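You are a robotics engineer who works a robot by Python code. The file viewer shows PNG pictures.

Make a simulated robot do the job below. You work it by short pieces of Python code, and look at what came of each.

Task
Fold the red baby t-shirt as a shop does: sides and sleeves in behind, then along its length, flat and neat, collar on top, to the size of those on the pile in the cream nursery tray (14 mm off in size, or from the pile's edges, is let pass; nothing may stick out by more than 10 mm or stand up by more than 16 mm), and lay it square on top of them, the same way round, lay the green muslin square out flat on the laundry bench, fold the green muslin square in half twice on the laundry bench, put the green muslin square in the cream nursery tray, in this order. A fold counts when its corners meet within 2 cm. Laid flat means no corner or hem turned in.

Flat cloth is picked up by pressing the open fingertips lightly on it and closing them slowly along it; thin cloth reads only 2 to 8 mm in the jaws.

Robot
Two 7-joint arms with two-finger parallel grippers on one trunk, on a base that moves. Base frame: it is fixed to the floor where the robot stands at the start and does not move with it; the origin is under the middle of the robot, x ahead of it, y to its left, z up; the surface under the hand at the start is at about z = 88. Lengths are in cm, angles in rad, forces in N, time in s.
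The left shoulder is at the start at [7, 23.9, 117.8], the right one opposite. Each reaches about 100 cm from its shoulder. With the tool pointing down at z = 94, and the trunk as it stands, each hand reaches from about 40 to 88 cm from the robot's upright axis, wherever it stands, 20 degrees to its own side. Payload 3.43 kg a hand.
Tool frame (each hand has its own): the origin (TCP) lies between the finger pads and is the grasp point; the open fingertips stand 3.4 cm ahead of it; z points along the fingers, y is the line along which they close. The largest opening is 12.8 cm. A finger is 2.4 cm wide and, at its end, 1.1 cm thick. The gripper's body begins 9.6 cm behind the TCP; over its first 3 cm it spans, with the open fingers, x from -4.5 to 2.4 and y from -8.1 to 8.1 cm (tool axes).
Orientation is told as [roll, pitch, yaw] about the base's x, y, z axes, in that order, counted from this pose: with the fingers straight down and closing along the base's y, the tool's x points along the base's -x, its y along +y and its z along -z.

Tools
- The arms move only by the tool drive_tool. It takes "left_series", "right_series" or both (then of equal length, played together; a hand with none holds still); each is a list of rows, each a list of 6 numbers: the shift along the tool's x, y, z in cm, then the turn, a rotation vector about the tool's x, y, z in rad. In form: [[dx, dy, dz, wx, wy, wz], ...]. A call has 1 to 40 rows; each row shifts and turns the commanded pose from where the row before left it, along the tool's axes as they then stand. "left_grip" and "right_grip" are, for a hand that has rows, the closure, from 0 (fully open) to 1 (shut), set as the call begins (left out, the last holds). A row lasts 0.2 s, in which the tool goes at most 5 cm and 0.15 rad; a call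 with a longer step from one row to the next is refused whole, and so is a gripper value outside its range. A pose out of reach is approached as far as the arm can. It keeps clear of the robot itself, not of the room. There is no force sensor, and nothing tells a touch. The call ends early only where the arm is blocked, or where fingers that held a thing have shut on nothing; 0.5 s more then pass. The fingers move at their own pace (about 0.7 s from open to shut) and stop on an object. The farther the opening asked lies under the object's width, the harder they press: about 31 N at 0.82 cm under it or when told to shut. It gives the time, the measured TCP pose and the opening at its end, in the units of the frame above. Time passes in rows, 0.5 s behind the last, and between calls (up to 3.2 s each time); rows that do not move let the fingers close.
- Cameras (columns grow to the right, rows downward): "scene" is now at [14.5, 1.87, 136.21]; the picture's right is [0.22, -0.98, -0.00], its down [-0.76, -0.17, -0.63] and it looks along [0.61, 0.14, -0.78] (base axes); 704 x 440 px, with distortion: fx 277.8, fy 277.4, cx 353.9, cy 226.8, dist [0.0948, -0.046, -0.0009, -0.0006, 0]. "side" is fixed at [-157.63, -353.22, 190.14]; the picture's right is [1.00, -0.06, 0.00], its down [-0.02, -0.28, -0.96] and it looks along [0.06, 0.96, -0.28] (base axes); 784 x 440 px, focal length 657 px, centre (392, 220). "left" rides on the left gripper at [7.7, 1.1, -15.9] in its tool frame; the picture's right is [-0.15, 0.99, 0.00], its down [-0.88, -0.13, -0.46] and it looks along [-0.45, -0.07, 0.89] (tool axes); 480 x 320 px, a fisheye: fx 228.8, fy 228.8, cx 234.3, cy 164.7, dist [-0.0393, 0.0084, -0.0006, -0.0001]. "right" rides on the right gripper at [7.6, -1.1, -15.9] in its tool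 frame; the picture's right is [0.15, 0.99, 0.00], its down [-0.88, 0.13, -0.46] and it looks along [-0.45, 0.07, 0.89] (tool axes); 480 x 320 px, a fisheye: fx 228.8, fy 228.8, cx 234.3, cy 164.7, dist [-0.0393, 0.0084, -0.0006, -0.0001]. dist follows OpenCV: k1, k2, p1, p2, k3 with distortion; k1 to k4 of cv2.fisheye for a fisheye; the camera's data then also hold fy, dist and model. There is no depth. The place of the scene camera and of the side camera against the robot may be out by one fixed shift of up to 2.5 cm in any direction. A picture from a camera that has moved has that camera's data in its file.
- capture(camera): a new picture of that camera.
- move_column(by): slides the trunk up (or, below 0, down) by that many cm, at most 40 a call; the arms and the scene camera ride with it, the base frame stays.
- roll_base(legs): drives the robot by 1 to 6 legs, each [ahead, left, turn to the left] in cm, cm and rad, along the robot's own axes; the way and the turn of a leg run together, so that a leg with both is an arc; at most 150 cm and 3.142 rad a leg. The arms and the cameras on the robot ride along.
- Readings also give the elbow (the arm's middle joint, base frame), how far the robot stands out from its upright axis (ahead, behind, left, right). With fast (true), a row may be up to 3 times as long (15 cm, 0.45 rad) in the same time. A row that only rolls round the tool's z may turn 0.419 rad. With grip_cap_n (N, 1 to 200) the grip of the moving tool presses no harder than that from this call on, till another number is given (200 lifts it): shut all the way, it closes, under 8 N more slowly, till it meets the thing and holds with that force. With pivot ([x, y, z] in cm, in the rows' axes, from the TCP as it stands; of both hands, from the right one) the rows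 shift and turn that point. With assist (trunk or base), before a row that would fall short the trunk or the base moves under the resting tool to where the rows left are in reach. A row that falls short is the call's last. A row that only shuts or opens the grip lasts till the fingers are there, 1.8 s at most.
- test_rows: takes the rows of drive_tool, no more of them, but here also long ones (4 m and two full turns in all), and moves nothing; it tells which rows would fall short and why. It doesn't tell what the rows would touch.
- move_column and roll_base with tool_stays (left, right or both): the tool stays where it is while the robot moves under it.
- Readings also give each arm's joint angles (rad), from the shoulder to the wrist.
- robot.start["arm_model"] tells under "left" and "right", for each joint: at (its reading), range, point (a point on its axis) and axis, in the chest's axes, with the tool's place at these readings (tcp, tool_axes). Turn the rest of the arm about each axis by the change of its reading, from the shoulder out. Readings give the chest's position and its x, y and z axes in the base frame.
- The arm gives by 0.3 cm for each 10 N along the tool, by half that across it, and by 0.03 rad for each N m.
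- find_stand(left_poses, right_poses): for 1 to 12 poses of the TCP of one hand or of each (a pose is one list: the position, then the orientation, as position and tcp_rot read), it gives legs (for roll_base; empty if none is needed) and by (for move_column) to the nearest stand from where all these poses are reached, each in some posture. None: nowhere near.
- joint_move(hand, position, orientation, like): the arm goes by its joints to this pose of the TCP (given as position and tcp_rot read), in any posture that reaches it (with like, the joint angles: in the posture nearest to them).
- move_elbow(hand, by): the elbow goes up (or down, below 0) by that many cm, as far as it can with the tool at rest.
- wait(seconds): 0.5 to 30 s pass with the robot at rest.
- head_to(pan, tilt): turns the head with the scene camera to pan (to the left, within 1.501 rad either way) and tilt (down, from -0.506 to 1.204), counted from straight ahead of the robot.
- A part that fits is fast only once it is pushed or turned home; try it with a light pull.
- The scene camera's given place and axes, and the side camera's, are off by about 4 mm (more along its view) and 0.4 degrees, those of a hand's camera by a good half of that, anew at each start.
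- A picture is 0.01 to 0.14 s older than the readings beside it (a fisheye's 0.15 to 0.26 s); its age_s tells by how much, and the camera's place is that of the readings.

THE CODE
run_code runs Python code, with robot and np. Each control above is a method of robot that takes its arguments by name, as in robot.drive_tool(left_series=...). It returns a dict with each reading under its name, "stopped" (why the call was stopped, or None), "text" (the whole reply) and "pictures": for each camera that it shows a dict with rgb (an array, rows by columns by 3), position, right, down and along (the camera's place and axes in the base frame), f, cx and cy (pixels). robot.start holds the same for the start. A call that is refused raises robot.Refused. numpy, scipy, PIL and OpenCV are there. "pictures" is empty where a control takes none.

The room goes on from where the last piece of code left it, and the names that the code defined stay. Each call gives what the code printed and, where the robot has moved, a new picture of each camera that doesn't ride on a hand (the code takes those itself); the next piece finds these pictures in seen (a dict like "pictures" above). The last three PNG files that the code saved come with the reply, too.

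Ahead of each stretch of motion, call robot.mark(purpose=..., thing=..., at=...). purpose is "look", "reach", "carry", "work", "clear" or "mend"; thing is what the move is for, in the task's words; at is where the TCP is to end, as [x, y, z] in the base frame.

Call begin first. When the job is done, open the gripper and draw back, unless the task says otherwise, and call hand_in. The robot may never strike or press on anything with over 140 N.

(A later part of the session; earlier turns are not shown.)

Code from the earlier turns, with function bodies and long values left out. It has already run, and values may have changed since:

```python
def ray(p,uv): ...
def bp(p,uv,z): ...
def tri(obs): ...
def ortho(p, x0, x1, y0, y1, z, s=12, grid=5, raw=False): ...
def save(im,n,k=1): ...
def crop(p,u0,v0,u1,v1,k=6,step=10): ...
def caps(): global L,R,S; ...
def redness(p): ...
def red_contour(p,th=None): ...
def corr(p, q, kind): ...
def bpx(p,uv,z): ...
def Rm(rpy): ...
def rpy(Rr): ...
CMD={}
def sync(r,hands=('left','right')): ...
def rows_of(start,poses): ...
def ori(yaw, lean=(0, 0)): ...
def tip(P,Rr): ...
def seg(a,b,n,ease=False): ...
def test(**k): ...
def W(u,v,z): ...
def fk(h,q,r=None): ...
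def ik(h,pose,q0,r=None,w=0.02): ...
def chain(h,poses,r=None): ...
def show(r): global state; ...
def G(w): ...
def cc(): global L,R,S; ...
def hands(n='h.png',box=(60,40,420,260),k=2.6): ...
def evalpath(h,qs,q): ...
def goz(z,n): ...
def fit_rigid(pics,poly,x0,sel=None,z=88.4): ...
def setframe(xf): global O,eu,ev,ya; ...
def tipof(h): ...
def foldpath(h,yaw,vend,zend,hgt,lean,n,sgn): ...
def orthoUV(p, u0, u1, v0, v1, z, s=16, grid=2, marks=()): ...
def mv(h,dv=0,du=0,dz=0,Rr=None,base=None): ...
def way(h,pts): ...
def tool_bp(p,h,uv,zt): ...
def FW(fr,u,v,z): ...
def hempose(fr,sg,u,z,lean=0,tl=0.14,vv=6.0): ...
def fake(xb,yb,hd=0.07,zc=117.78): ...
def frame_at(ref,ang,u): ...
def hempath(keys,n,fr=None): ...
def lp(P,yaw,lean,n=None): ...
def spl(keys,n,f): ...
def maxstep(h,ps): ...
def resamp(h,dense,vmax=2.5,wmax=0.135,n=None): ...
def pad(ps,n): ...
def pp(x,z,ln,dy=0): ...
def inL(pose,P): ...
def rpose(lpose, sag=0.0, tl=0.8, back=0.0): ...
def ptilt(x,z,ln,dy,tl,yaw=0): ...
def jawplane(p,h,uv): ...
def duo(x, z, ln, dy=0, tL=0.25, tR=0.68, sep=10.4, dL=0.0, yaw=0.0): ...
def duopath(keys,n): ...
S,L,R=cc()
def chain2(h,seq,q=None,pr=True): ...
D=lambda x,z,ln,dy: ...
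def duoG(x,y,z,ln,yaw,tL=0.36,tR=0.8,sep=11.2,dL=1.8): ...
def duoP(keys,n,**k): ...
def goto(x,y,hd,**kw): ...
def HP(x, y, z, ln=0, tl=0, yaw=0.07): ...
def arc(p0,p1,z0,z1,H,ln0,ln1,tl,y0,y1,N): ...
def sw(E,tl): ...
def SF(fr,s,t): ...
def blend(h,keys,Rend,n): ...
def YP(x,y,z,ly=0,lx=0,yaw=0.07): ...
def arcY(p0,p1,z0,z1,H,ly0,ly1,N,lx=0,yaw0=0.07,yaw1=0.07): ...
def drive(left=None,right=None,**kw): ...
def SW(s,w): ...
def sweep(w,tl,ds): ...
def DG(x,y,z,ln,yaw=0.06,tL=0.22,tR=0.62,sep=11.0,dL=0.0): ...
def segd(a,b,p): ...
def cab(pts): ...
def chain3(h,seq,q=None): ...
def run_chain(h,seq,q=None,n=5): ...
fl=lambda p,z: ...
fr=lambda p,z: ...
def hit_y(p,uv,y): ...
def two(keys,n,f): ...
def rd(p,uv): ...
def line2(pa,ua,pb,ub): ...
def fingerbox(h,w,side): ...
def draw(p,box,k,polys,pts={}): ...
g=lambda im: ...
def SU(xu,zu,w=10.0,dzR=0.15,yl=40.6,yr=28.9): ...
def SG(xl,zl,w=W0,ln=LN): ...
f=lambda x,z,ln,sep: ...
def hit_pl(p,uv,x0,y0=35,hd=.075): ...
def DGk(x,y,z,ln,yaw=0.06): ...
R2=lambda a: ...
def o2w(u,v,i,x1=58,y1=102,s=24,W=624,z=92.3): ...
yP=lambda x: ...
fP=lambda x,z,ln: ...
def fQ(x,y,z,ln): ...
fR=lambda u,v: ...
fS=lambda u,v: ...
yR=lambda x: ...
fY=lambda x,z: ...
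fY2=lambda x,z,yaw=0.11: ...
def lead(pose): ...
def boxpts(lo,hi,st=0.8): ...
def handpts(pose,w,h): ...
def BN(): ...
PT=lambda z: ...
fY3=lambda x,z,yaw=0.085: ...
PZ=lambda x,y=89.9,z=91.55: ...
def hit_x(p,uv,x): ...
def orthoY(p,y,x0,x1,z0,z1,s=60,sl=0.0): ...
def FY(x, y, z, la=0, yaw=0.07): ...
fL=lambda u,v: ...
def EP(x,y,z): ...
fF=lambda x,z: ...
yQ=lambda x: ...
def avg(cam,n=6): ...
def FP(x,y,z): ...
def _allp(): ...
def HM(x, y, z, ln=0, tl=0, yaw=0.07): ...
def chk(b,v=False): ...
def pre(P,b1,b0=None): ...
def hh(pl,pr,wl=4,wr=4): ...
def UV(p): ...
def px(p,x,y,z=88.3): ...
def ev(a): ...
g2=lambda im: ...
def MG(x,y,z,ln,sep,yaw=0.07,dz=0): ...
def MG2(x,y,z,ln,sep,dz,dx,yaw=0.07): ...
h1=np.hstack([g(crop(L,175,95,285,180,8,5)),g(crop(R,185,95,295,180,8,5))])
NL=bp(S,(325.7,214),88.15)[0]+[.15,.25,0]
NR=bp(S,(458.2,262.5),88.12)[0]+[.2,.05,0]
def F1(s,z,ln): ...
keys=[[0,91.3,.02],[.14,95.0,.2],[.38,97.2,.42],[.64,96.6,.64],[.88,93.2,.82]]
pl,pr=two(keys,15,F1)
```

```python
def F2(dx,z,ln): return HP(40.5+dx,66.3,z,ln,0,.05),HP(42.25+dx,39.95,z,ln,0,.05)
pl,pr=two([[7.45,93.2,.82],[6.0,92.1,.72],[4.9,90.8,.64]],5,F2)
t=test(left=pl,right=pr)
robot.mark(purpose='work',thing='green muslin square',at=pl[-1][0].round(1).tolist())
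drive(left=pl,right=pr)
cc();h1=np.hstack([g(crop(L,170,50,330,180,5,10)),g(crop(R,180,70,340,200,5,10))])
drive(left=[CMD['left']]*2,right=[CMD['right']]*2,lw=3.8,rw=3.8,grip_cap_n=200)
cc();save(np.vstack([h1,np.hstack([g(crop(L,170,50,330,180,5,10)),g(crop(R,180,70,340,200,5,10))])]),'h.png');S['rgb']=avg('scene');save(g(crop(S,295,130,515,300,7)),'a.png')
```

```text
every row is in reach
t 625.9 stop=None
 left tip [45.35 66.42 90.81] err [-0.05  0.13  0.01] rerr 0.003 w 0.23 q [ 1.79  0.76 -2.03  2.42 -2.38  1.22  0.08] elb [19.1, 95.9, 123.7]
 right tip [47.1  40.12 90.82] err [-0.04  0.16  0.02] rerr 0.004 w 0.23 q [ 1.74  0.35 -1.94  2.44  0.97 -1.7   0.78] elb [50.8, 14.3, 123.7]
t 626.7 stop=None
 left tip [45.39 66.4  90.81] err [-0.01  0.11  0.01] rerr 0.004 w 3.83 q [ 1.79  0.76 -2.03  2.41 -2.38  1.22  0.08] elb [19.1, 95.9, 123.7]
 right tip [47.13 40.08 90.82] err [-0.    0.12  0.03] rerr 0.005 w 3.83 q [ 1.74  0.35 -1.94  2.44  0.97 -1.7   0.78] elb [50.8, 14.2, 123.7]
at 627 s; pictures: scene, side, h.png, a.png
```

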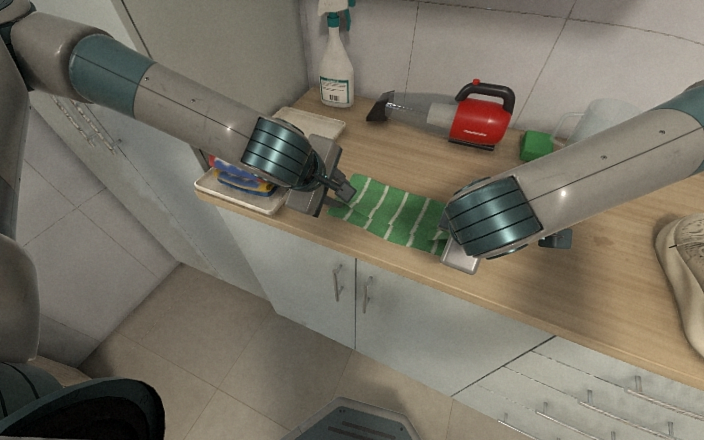

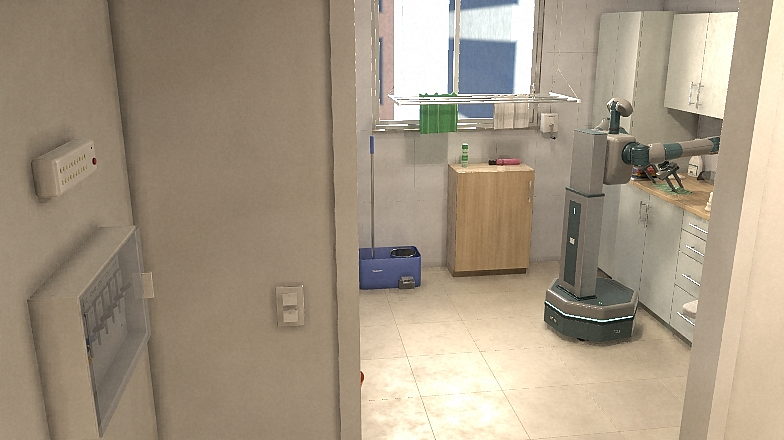

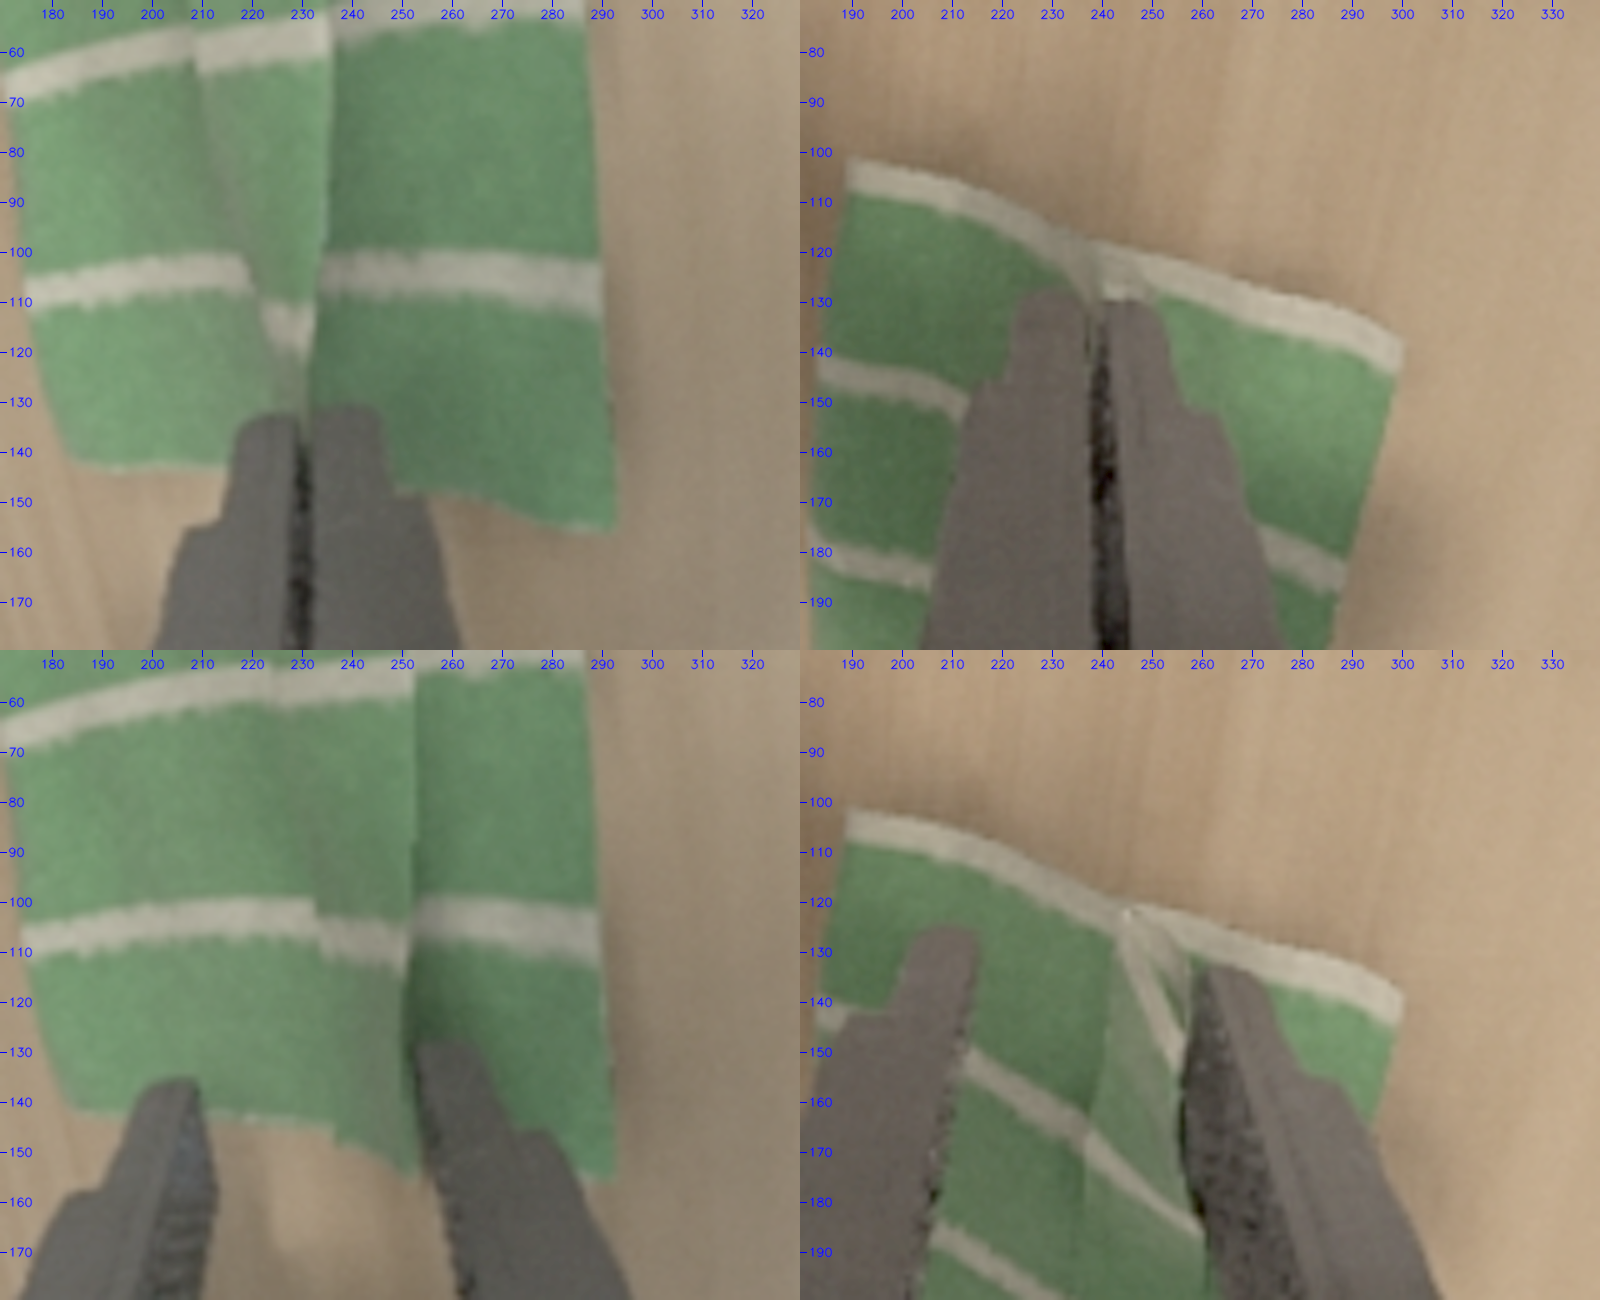

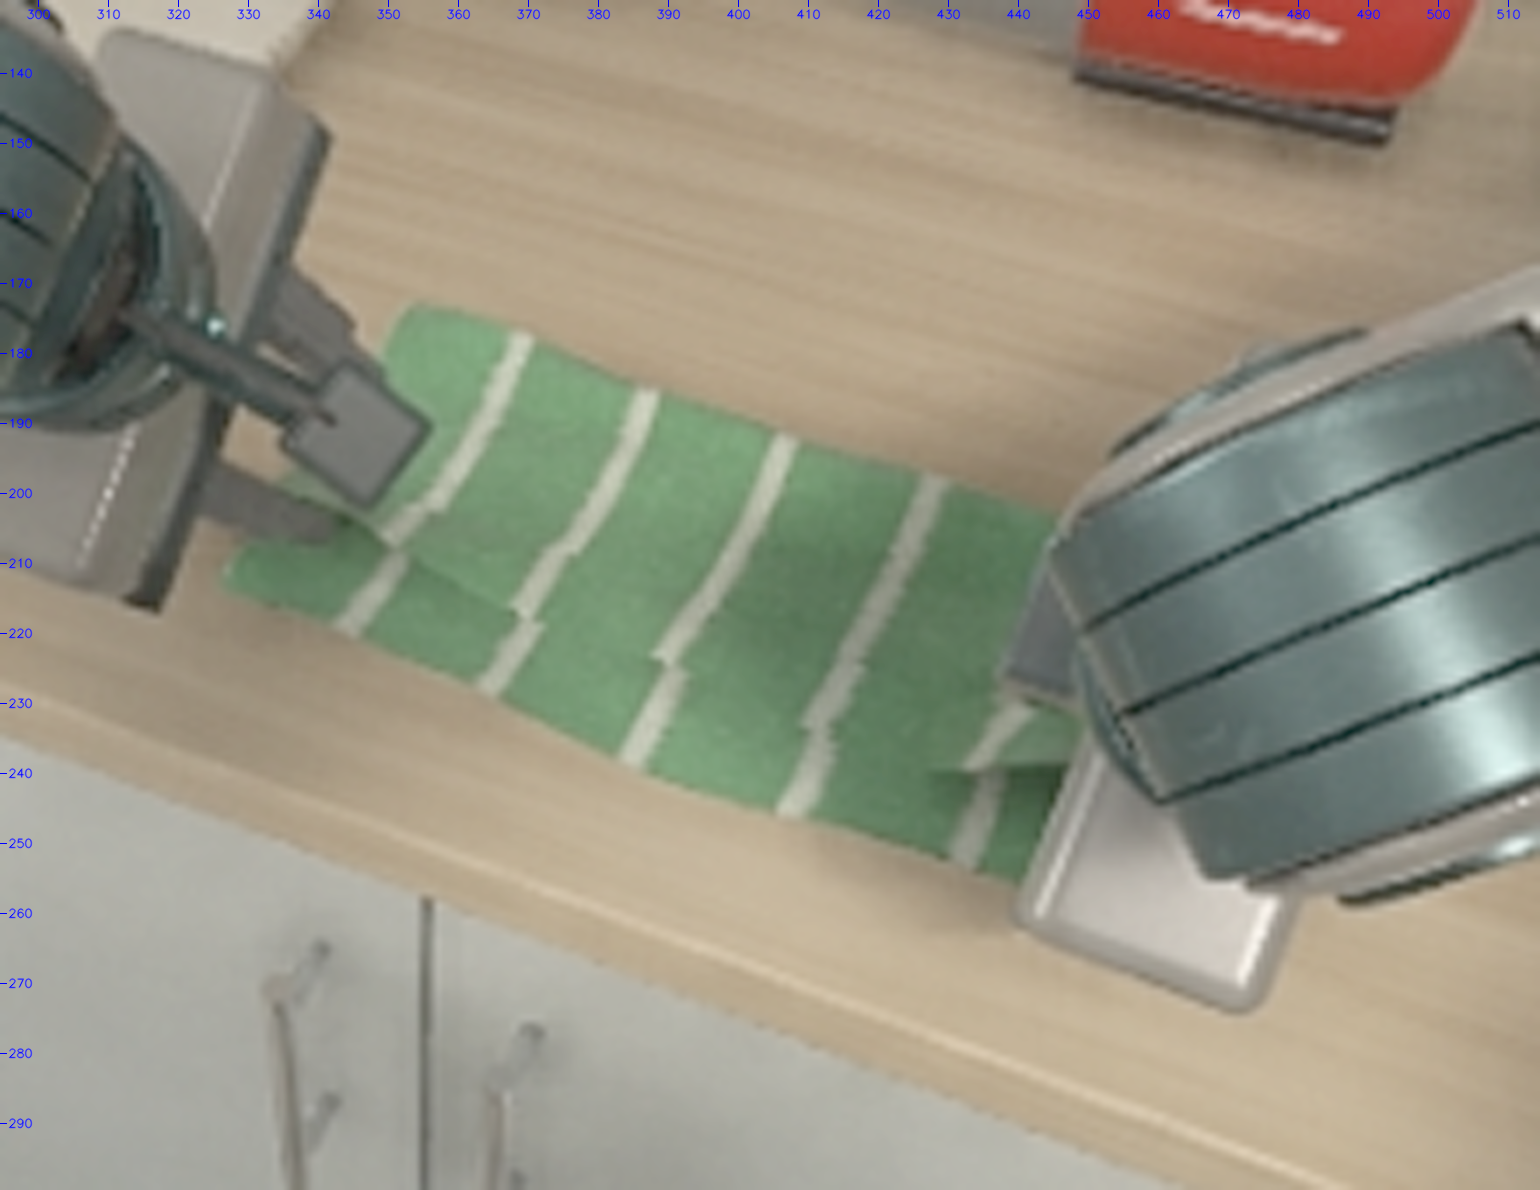

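```python
pl,pr=two([[4.9,90.8,.64],[3.2,91.2,.54],[2.0,92.6,.42],[3.5,95.0,.25],[8.5,95.3,.08]],9,F2)
pl+=seg(pl[-1],HP(51.8,64.0,92.5,0,0,.05),2);pr+=seg(pr[-1],HP(53.0,42.5,92.5,0,0,.05),2)
t=test(left=pl,right=pr)
robot.mark(purpose='clear',thing='green muslin square',at=pl[-1][0].round(1).tolist())
drive(left=pl,right=pr)
cc();S['rgb']=avg('scene');L['rgb']=avg('left');R['rgb']=avg('right');hands('h.png',(100,0,400,230),3.2);save(g(crop(S,295,130,515,300,7)),'a.png')
save(np.hstack([g(ortho(p,36,62,34,72,88.5,s=17,grid=2)) for p in (S,L,R)]),'o.png')
```

```text
every row is in reach
t 630.2 stop=None
 left tip [51.78 64.14 92.46] err [-0.03  0.14 -0.04] rerr 0.002 w 3.83 q [ 1.87  0.46 -1.97  1.69 -1.33  1.28 -0.65] elb [27.7, 86.7, 128.5]
 right tip [53.   42.55 92.45] err [-0.01  0.04 -0.05] rerr 0.004 w 3.83 q [ 1.72  0.49 -1.72  1.84  1.67 -1.46 -0.01] elb [50.5, 8.7, 123.1]
at 630 s; pictures: scene, side, h.png, a.png, o.png
```

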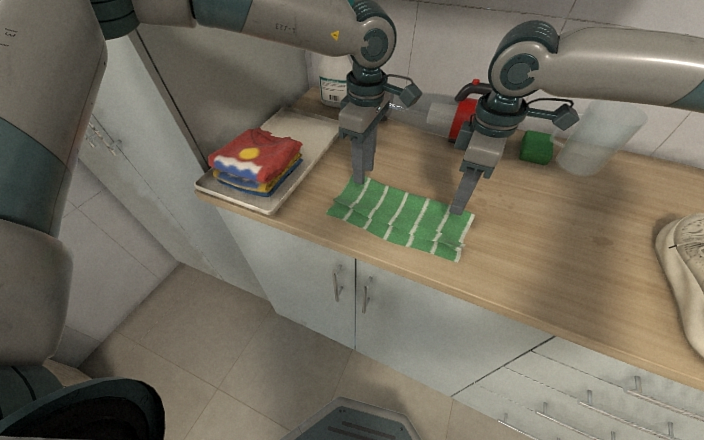

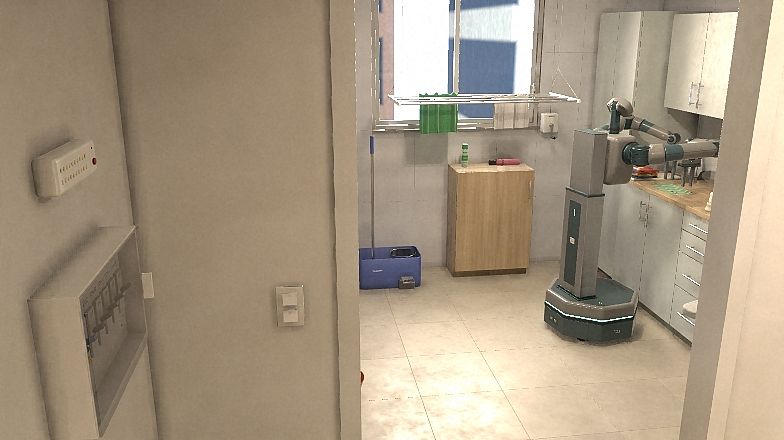

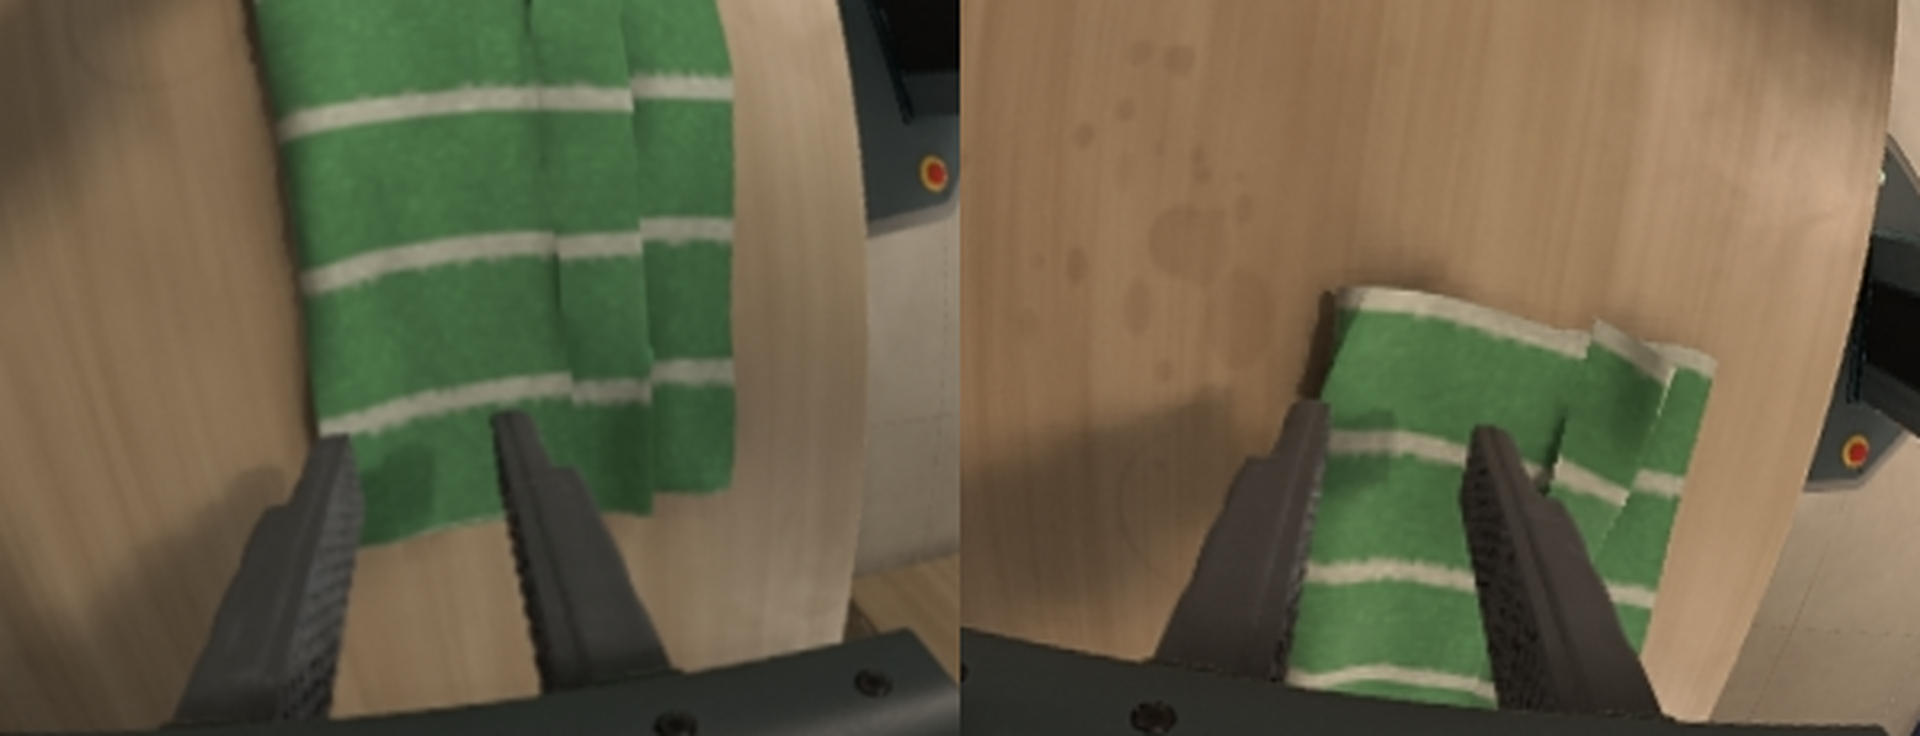

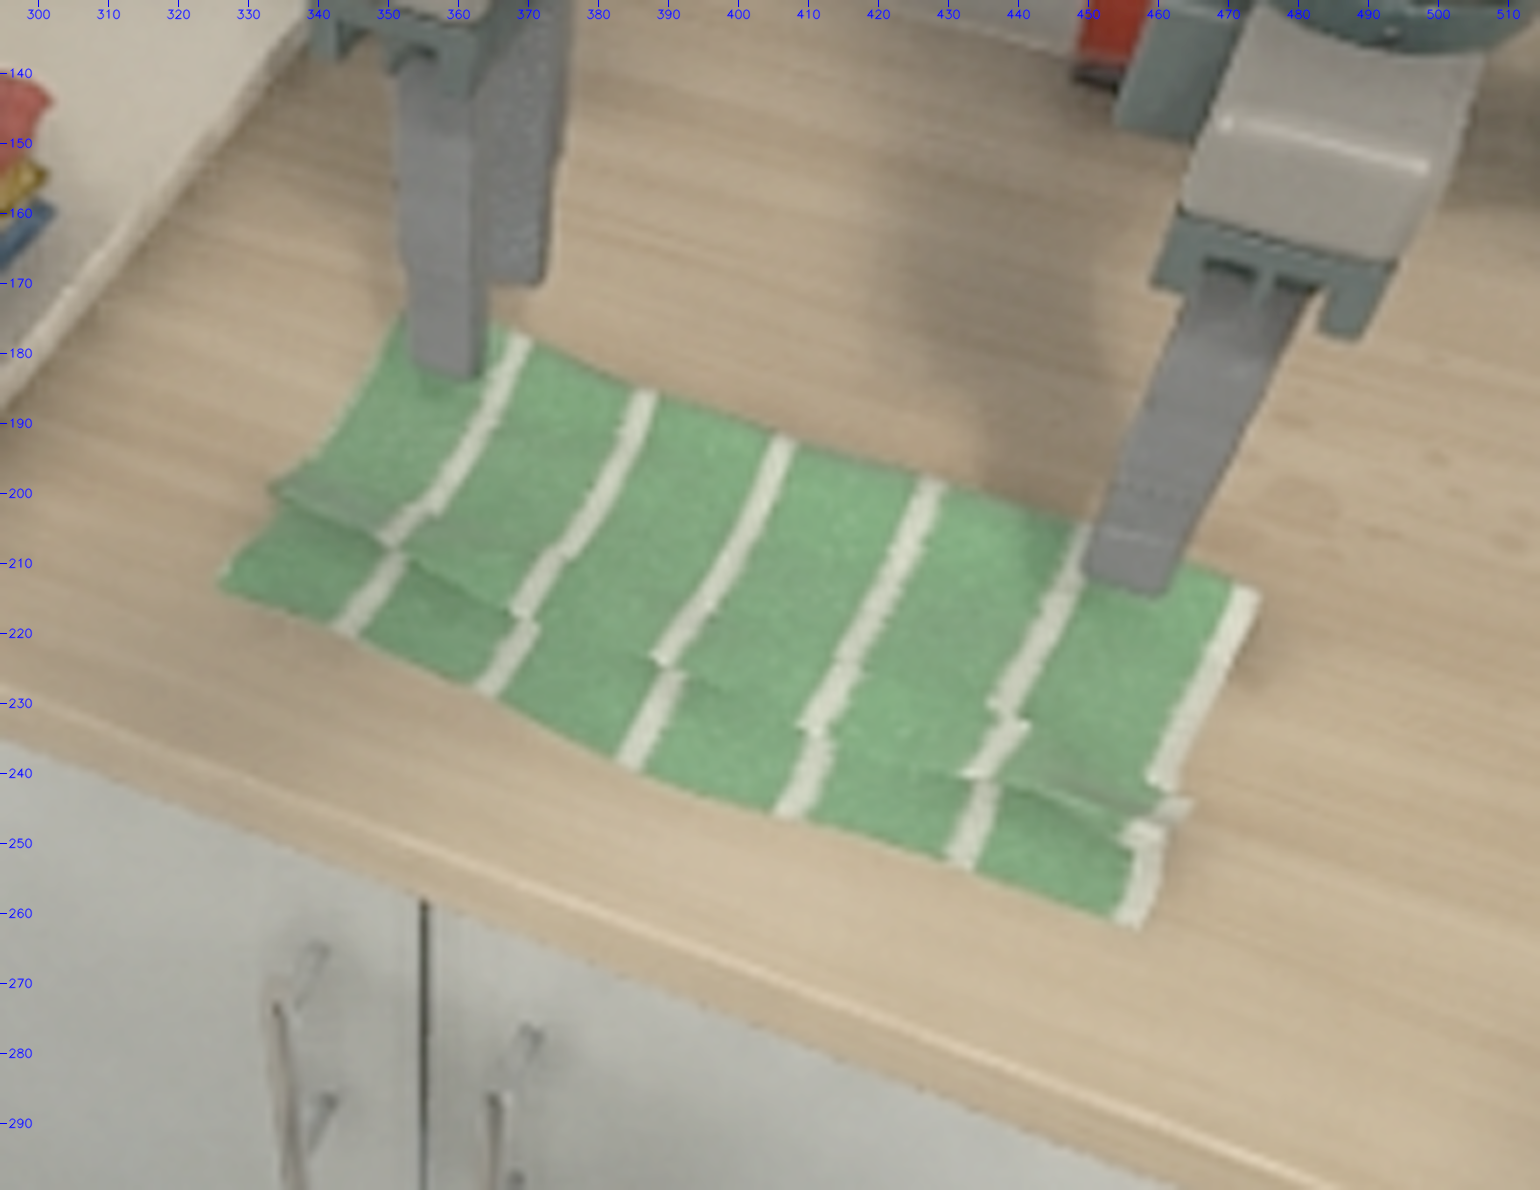

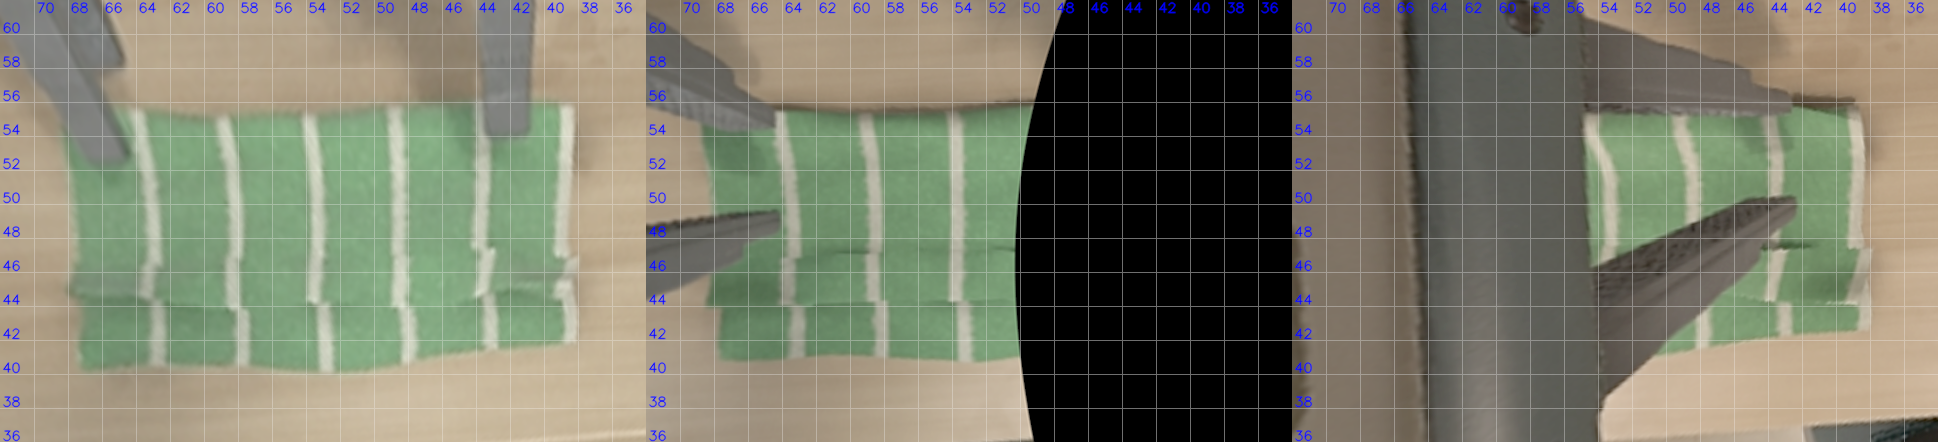

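```python
robot.mark(purpose='mend',thing='green muslin square',at=HP(38,63.6,88.1)[0].round(1).tolist())
pl=way('left',[(HP(52.3,63.8,90.0,0,0,.03),2),(HP(52.3,63.8,88.9,0,0,.03),1),(HP(52.3,63.8,88.12,0,0,.03),2)]);pr=way('right',[(HP(52.6,42.7,90.0,0,0,.03),2),(HP(52.6,42.7,88.9,0,0,.03),1),(HP(52.6,42.7,88.07,0,0,.03),2)])
pl+=seg(pl[-1],HP(39.3,63.6,88.12,0,0,.07),11,True);pr+=seg(pr[-1],HP(41.2,42.5,88.07,0,0,.07),11,True)
t=test(left=pl,right=pr)
drive(left=pl,right=pr,lw=2.0,rw=2.0)
cc();S['rgb']=avg('scene');hands('h.png',(100,0,400,230),3.2);save(g(crop(S,285,170,485,330,7)),'a.png')
sd=robot.capture(camera='side')['pictures']['side'];sd['rgb']=avg('side');save(g(crop(sd,625,170,690,215,16,10)),'b.png')
```

```text
every row is in reach
t 633.9 stop=None
 left tip [39.31 63.7  88.2 ] err [-0.01  0.11  0.08] rerr 0.006 w 2.01 q [ 1.88  0.6  -2.05  2.12 -1.51  1.18 -0.32] elb [23.7, 91.3, 127.8]
 right tip [41.28 42.62 88.16] err [0.07 0.11 0.09] rerr 0.004 w 2.02 q [ 1.67  0.44 -1.77  2.15  1.56 -1.4   0.34] elb [50.9, 10.7, 121.3]
at 636 s; pictures: scene, side, h.png, a.png, b.png
```

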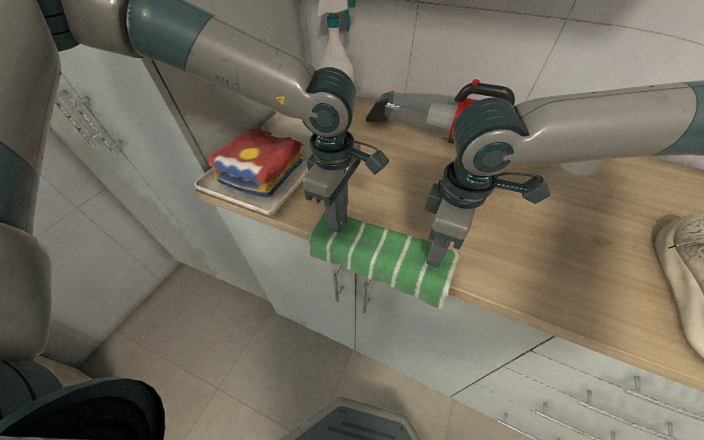

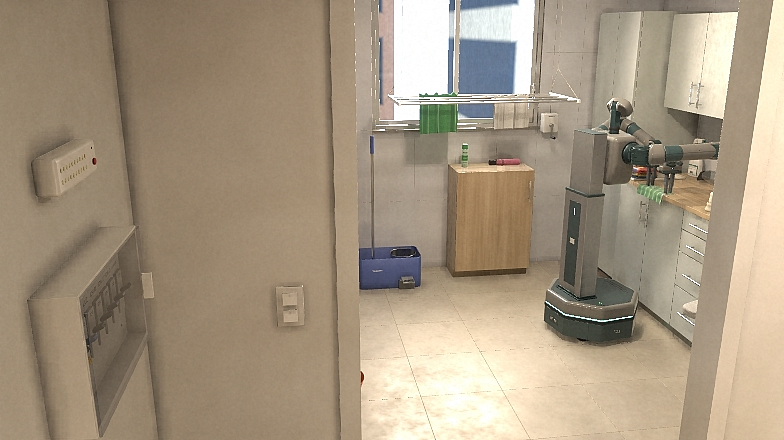

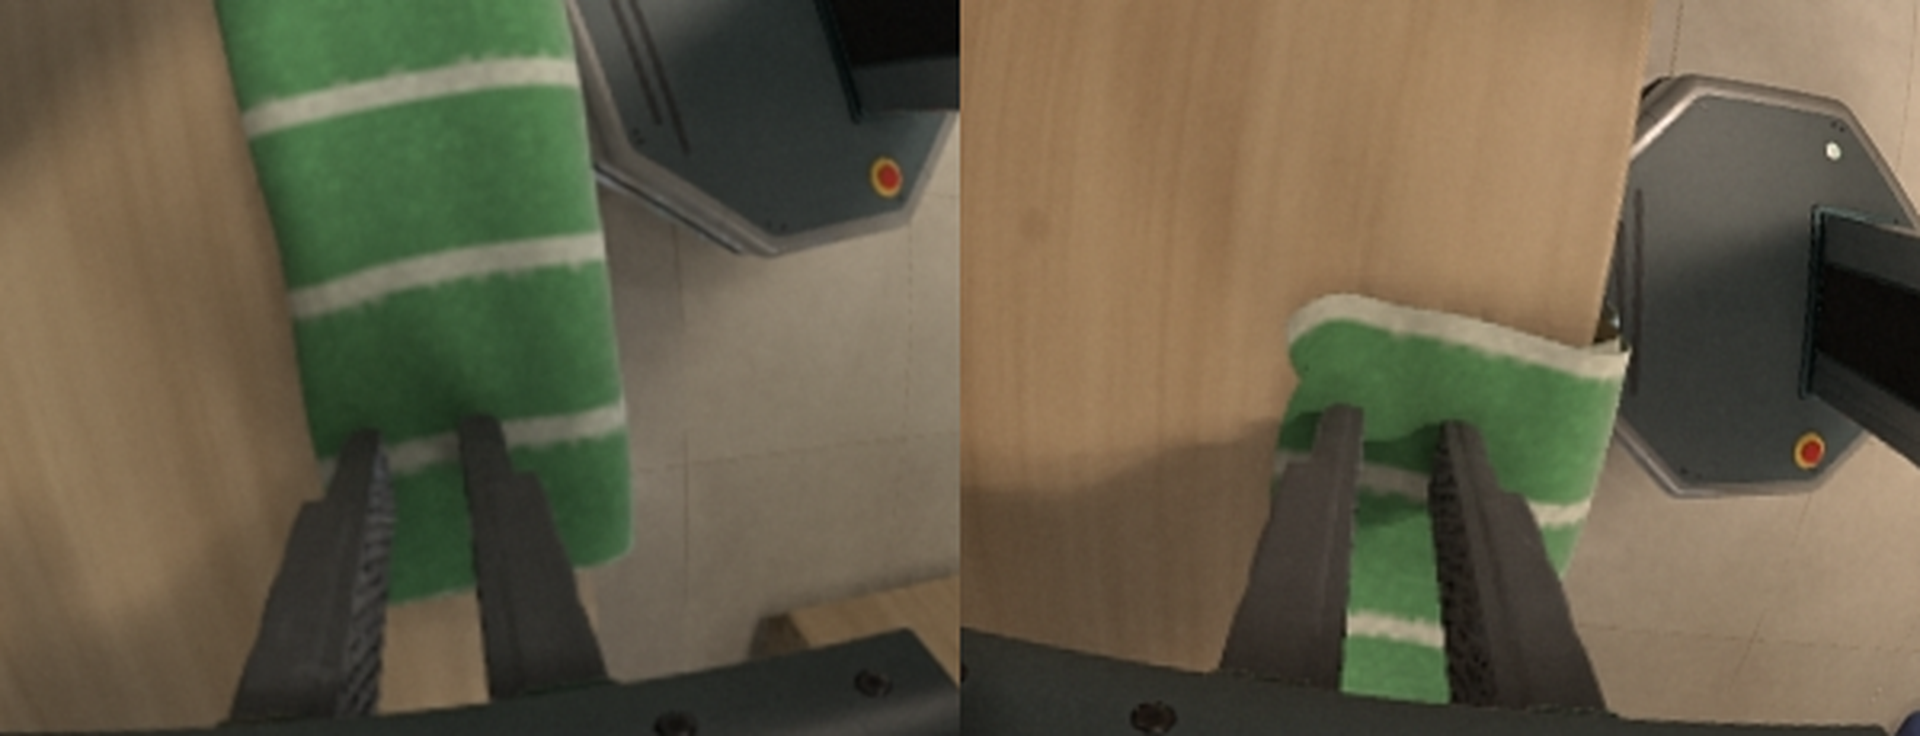

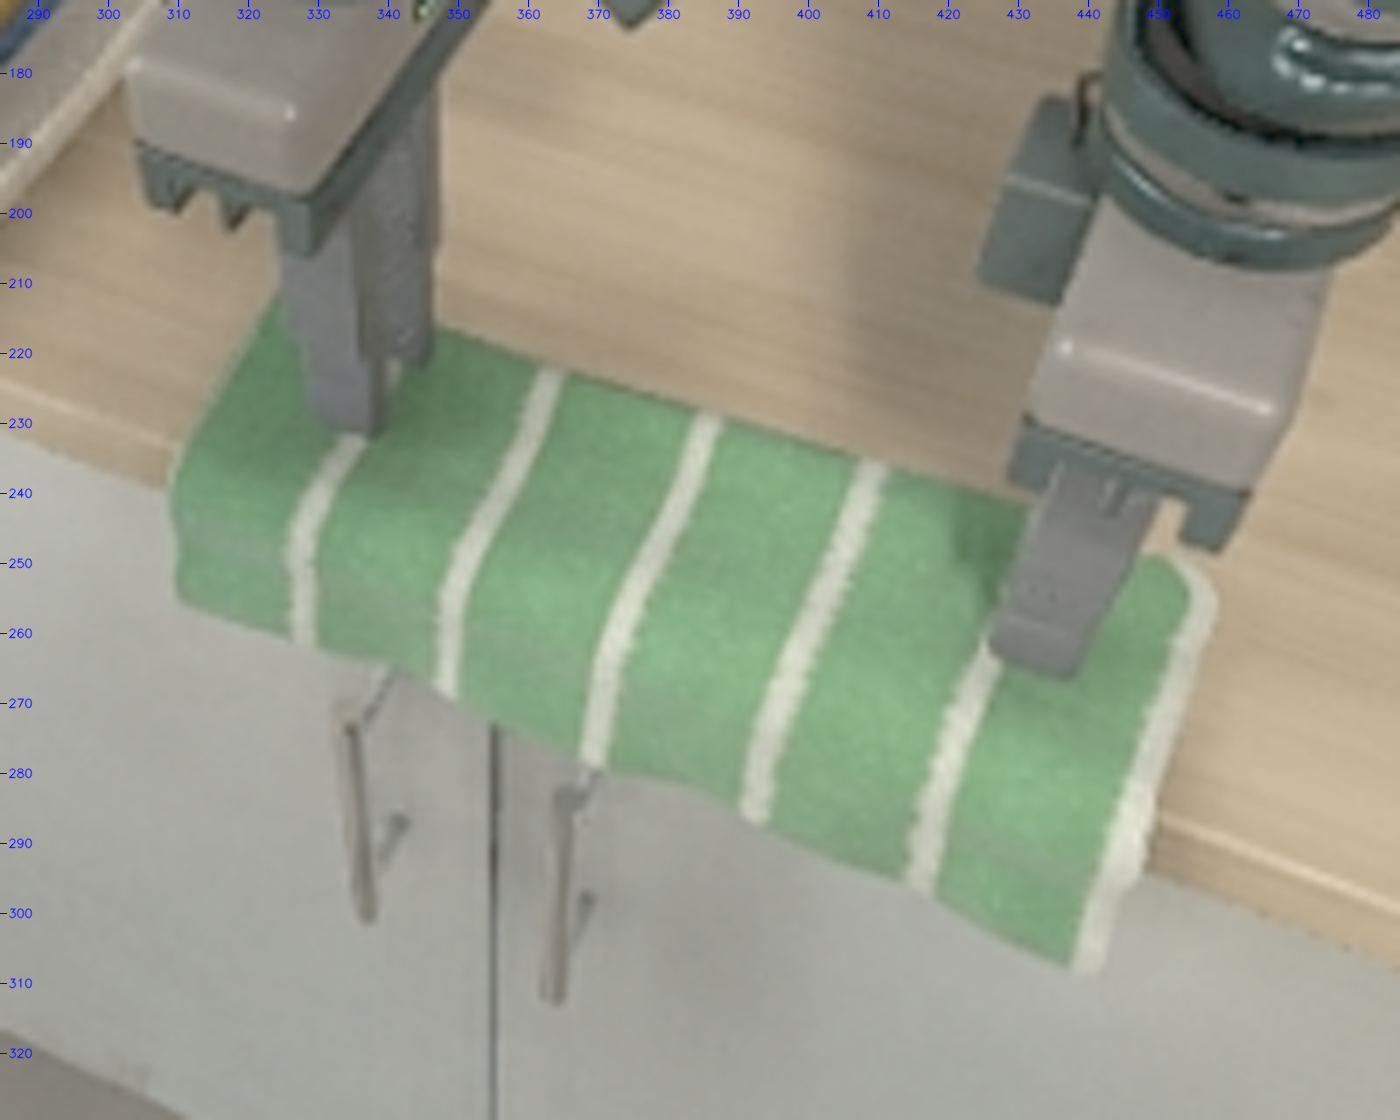

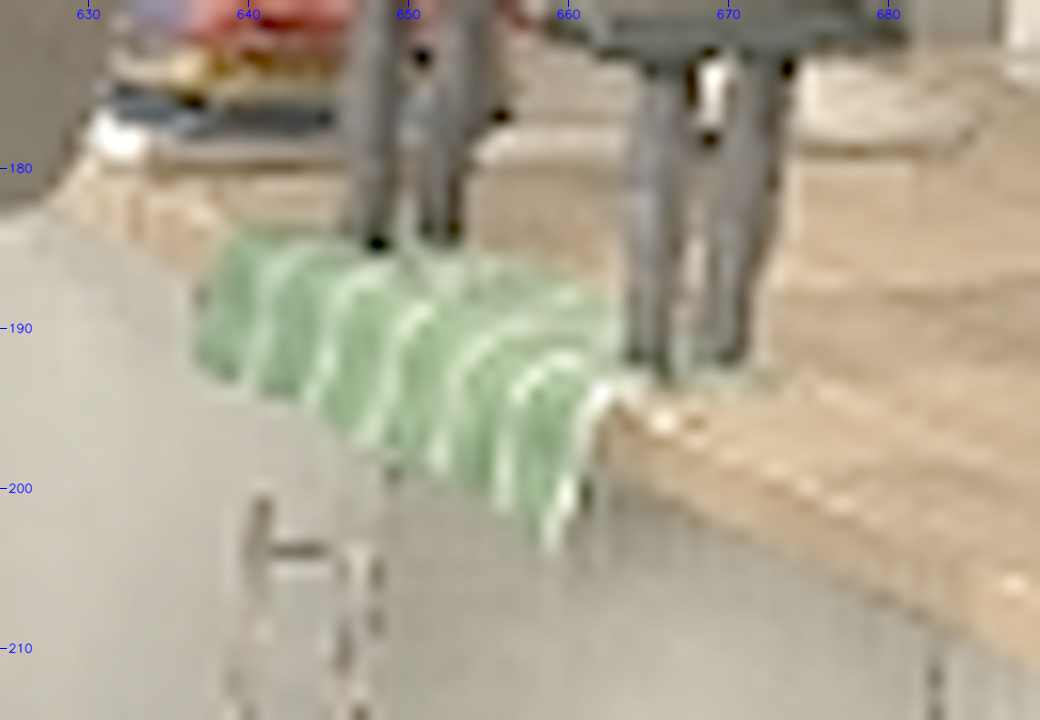

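```python
pl=seg(CMD['left'],HP(54.0,63.8,88.1,0,0,.05),13,True);pr=seg(CMD['right'],HP(55.2,42.6,88.05,0,0,.05),13,True)
t=test(left=pl,right=pr)
robot.mark(purpose='work',thing='green muslin square',at=pl[-1][0].round(1).tolist())
drive(left=pl,right=pr)
cc();S['rgb']=avg('scene');L['rgb']=avg('left');R['rgb']=avg('right');hands('h.png',(120,0,420,230),3.2);save(g(crop(S,295,130,515,300,7)),'a.png')
save(np.hstack([g(ortho(p,36,62,34,72,88.25,s=17,grid=2)) for p in (S,L,R)]),'o.png')
```

```text
every row is in reach
t 638.8 stop=None
 left tip [53.89 63.96 88.21] err [-0.11  0.16  0.11] rerr 0.004 w 2.02 q [ 1.8   0.41 -2.    1.6  -1.36  1.24 -0.68] elb [29.5, 85.3, 125.8]
 right tip [55.18 42.77 88.18] err [0.   0.17 0.13] rerr 0.005 w 1.99 q [ 1.66  0.47 -1.77  1.75  1.62 -1.4  -0.08] elb [50.8, 9.5, 120.9]
at 639 s; pictures: scene, side, h.png, a.png, o.png
```

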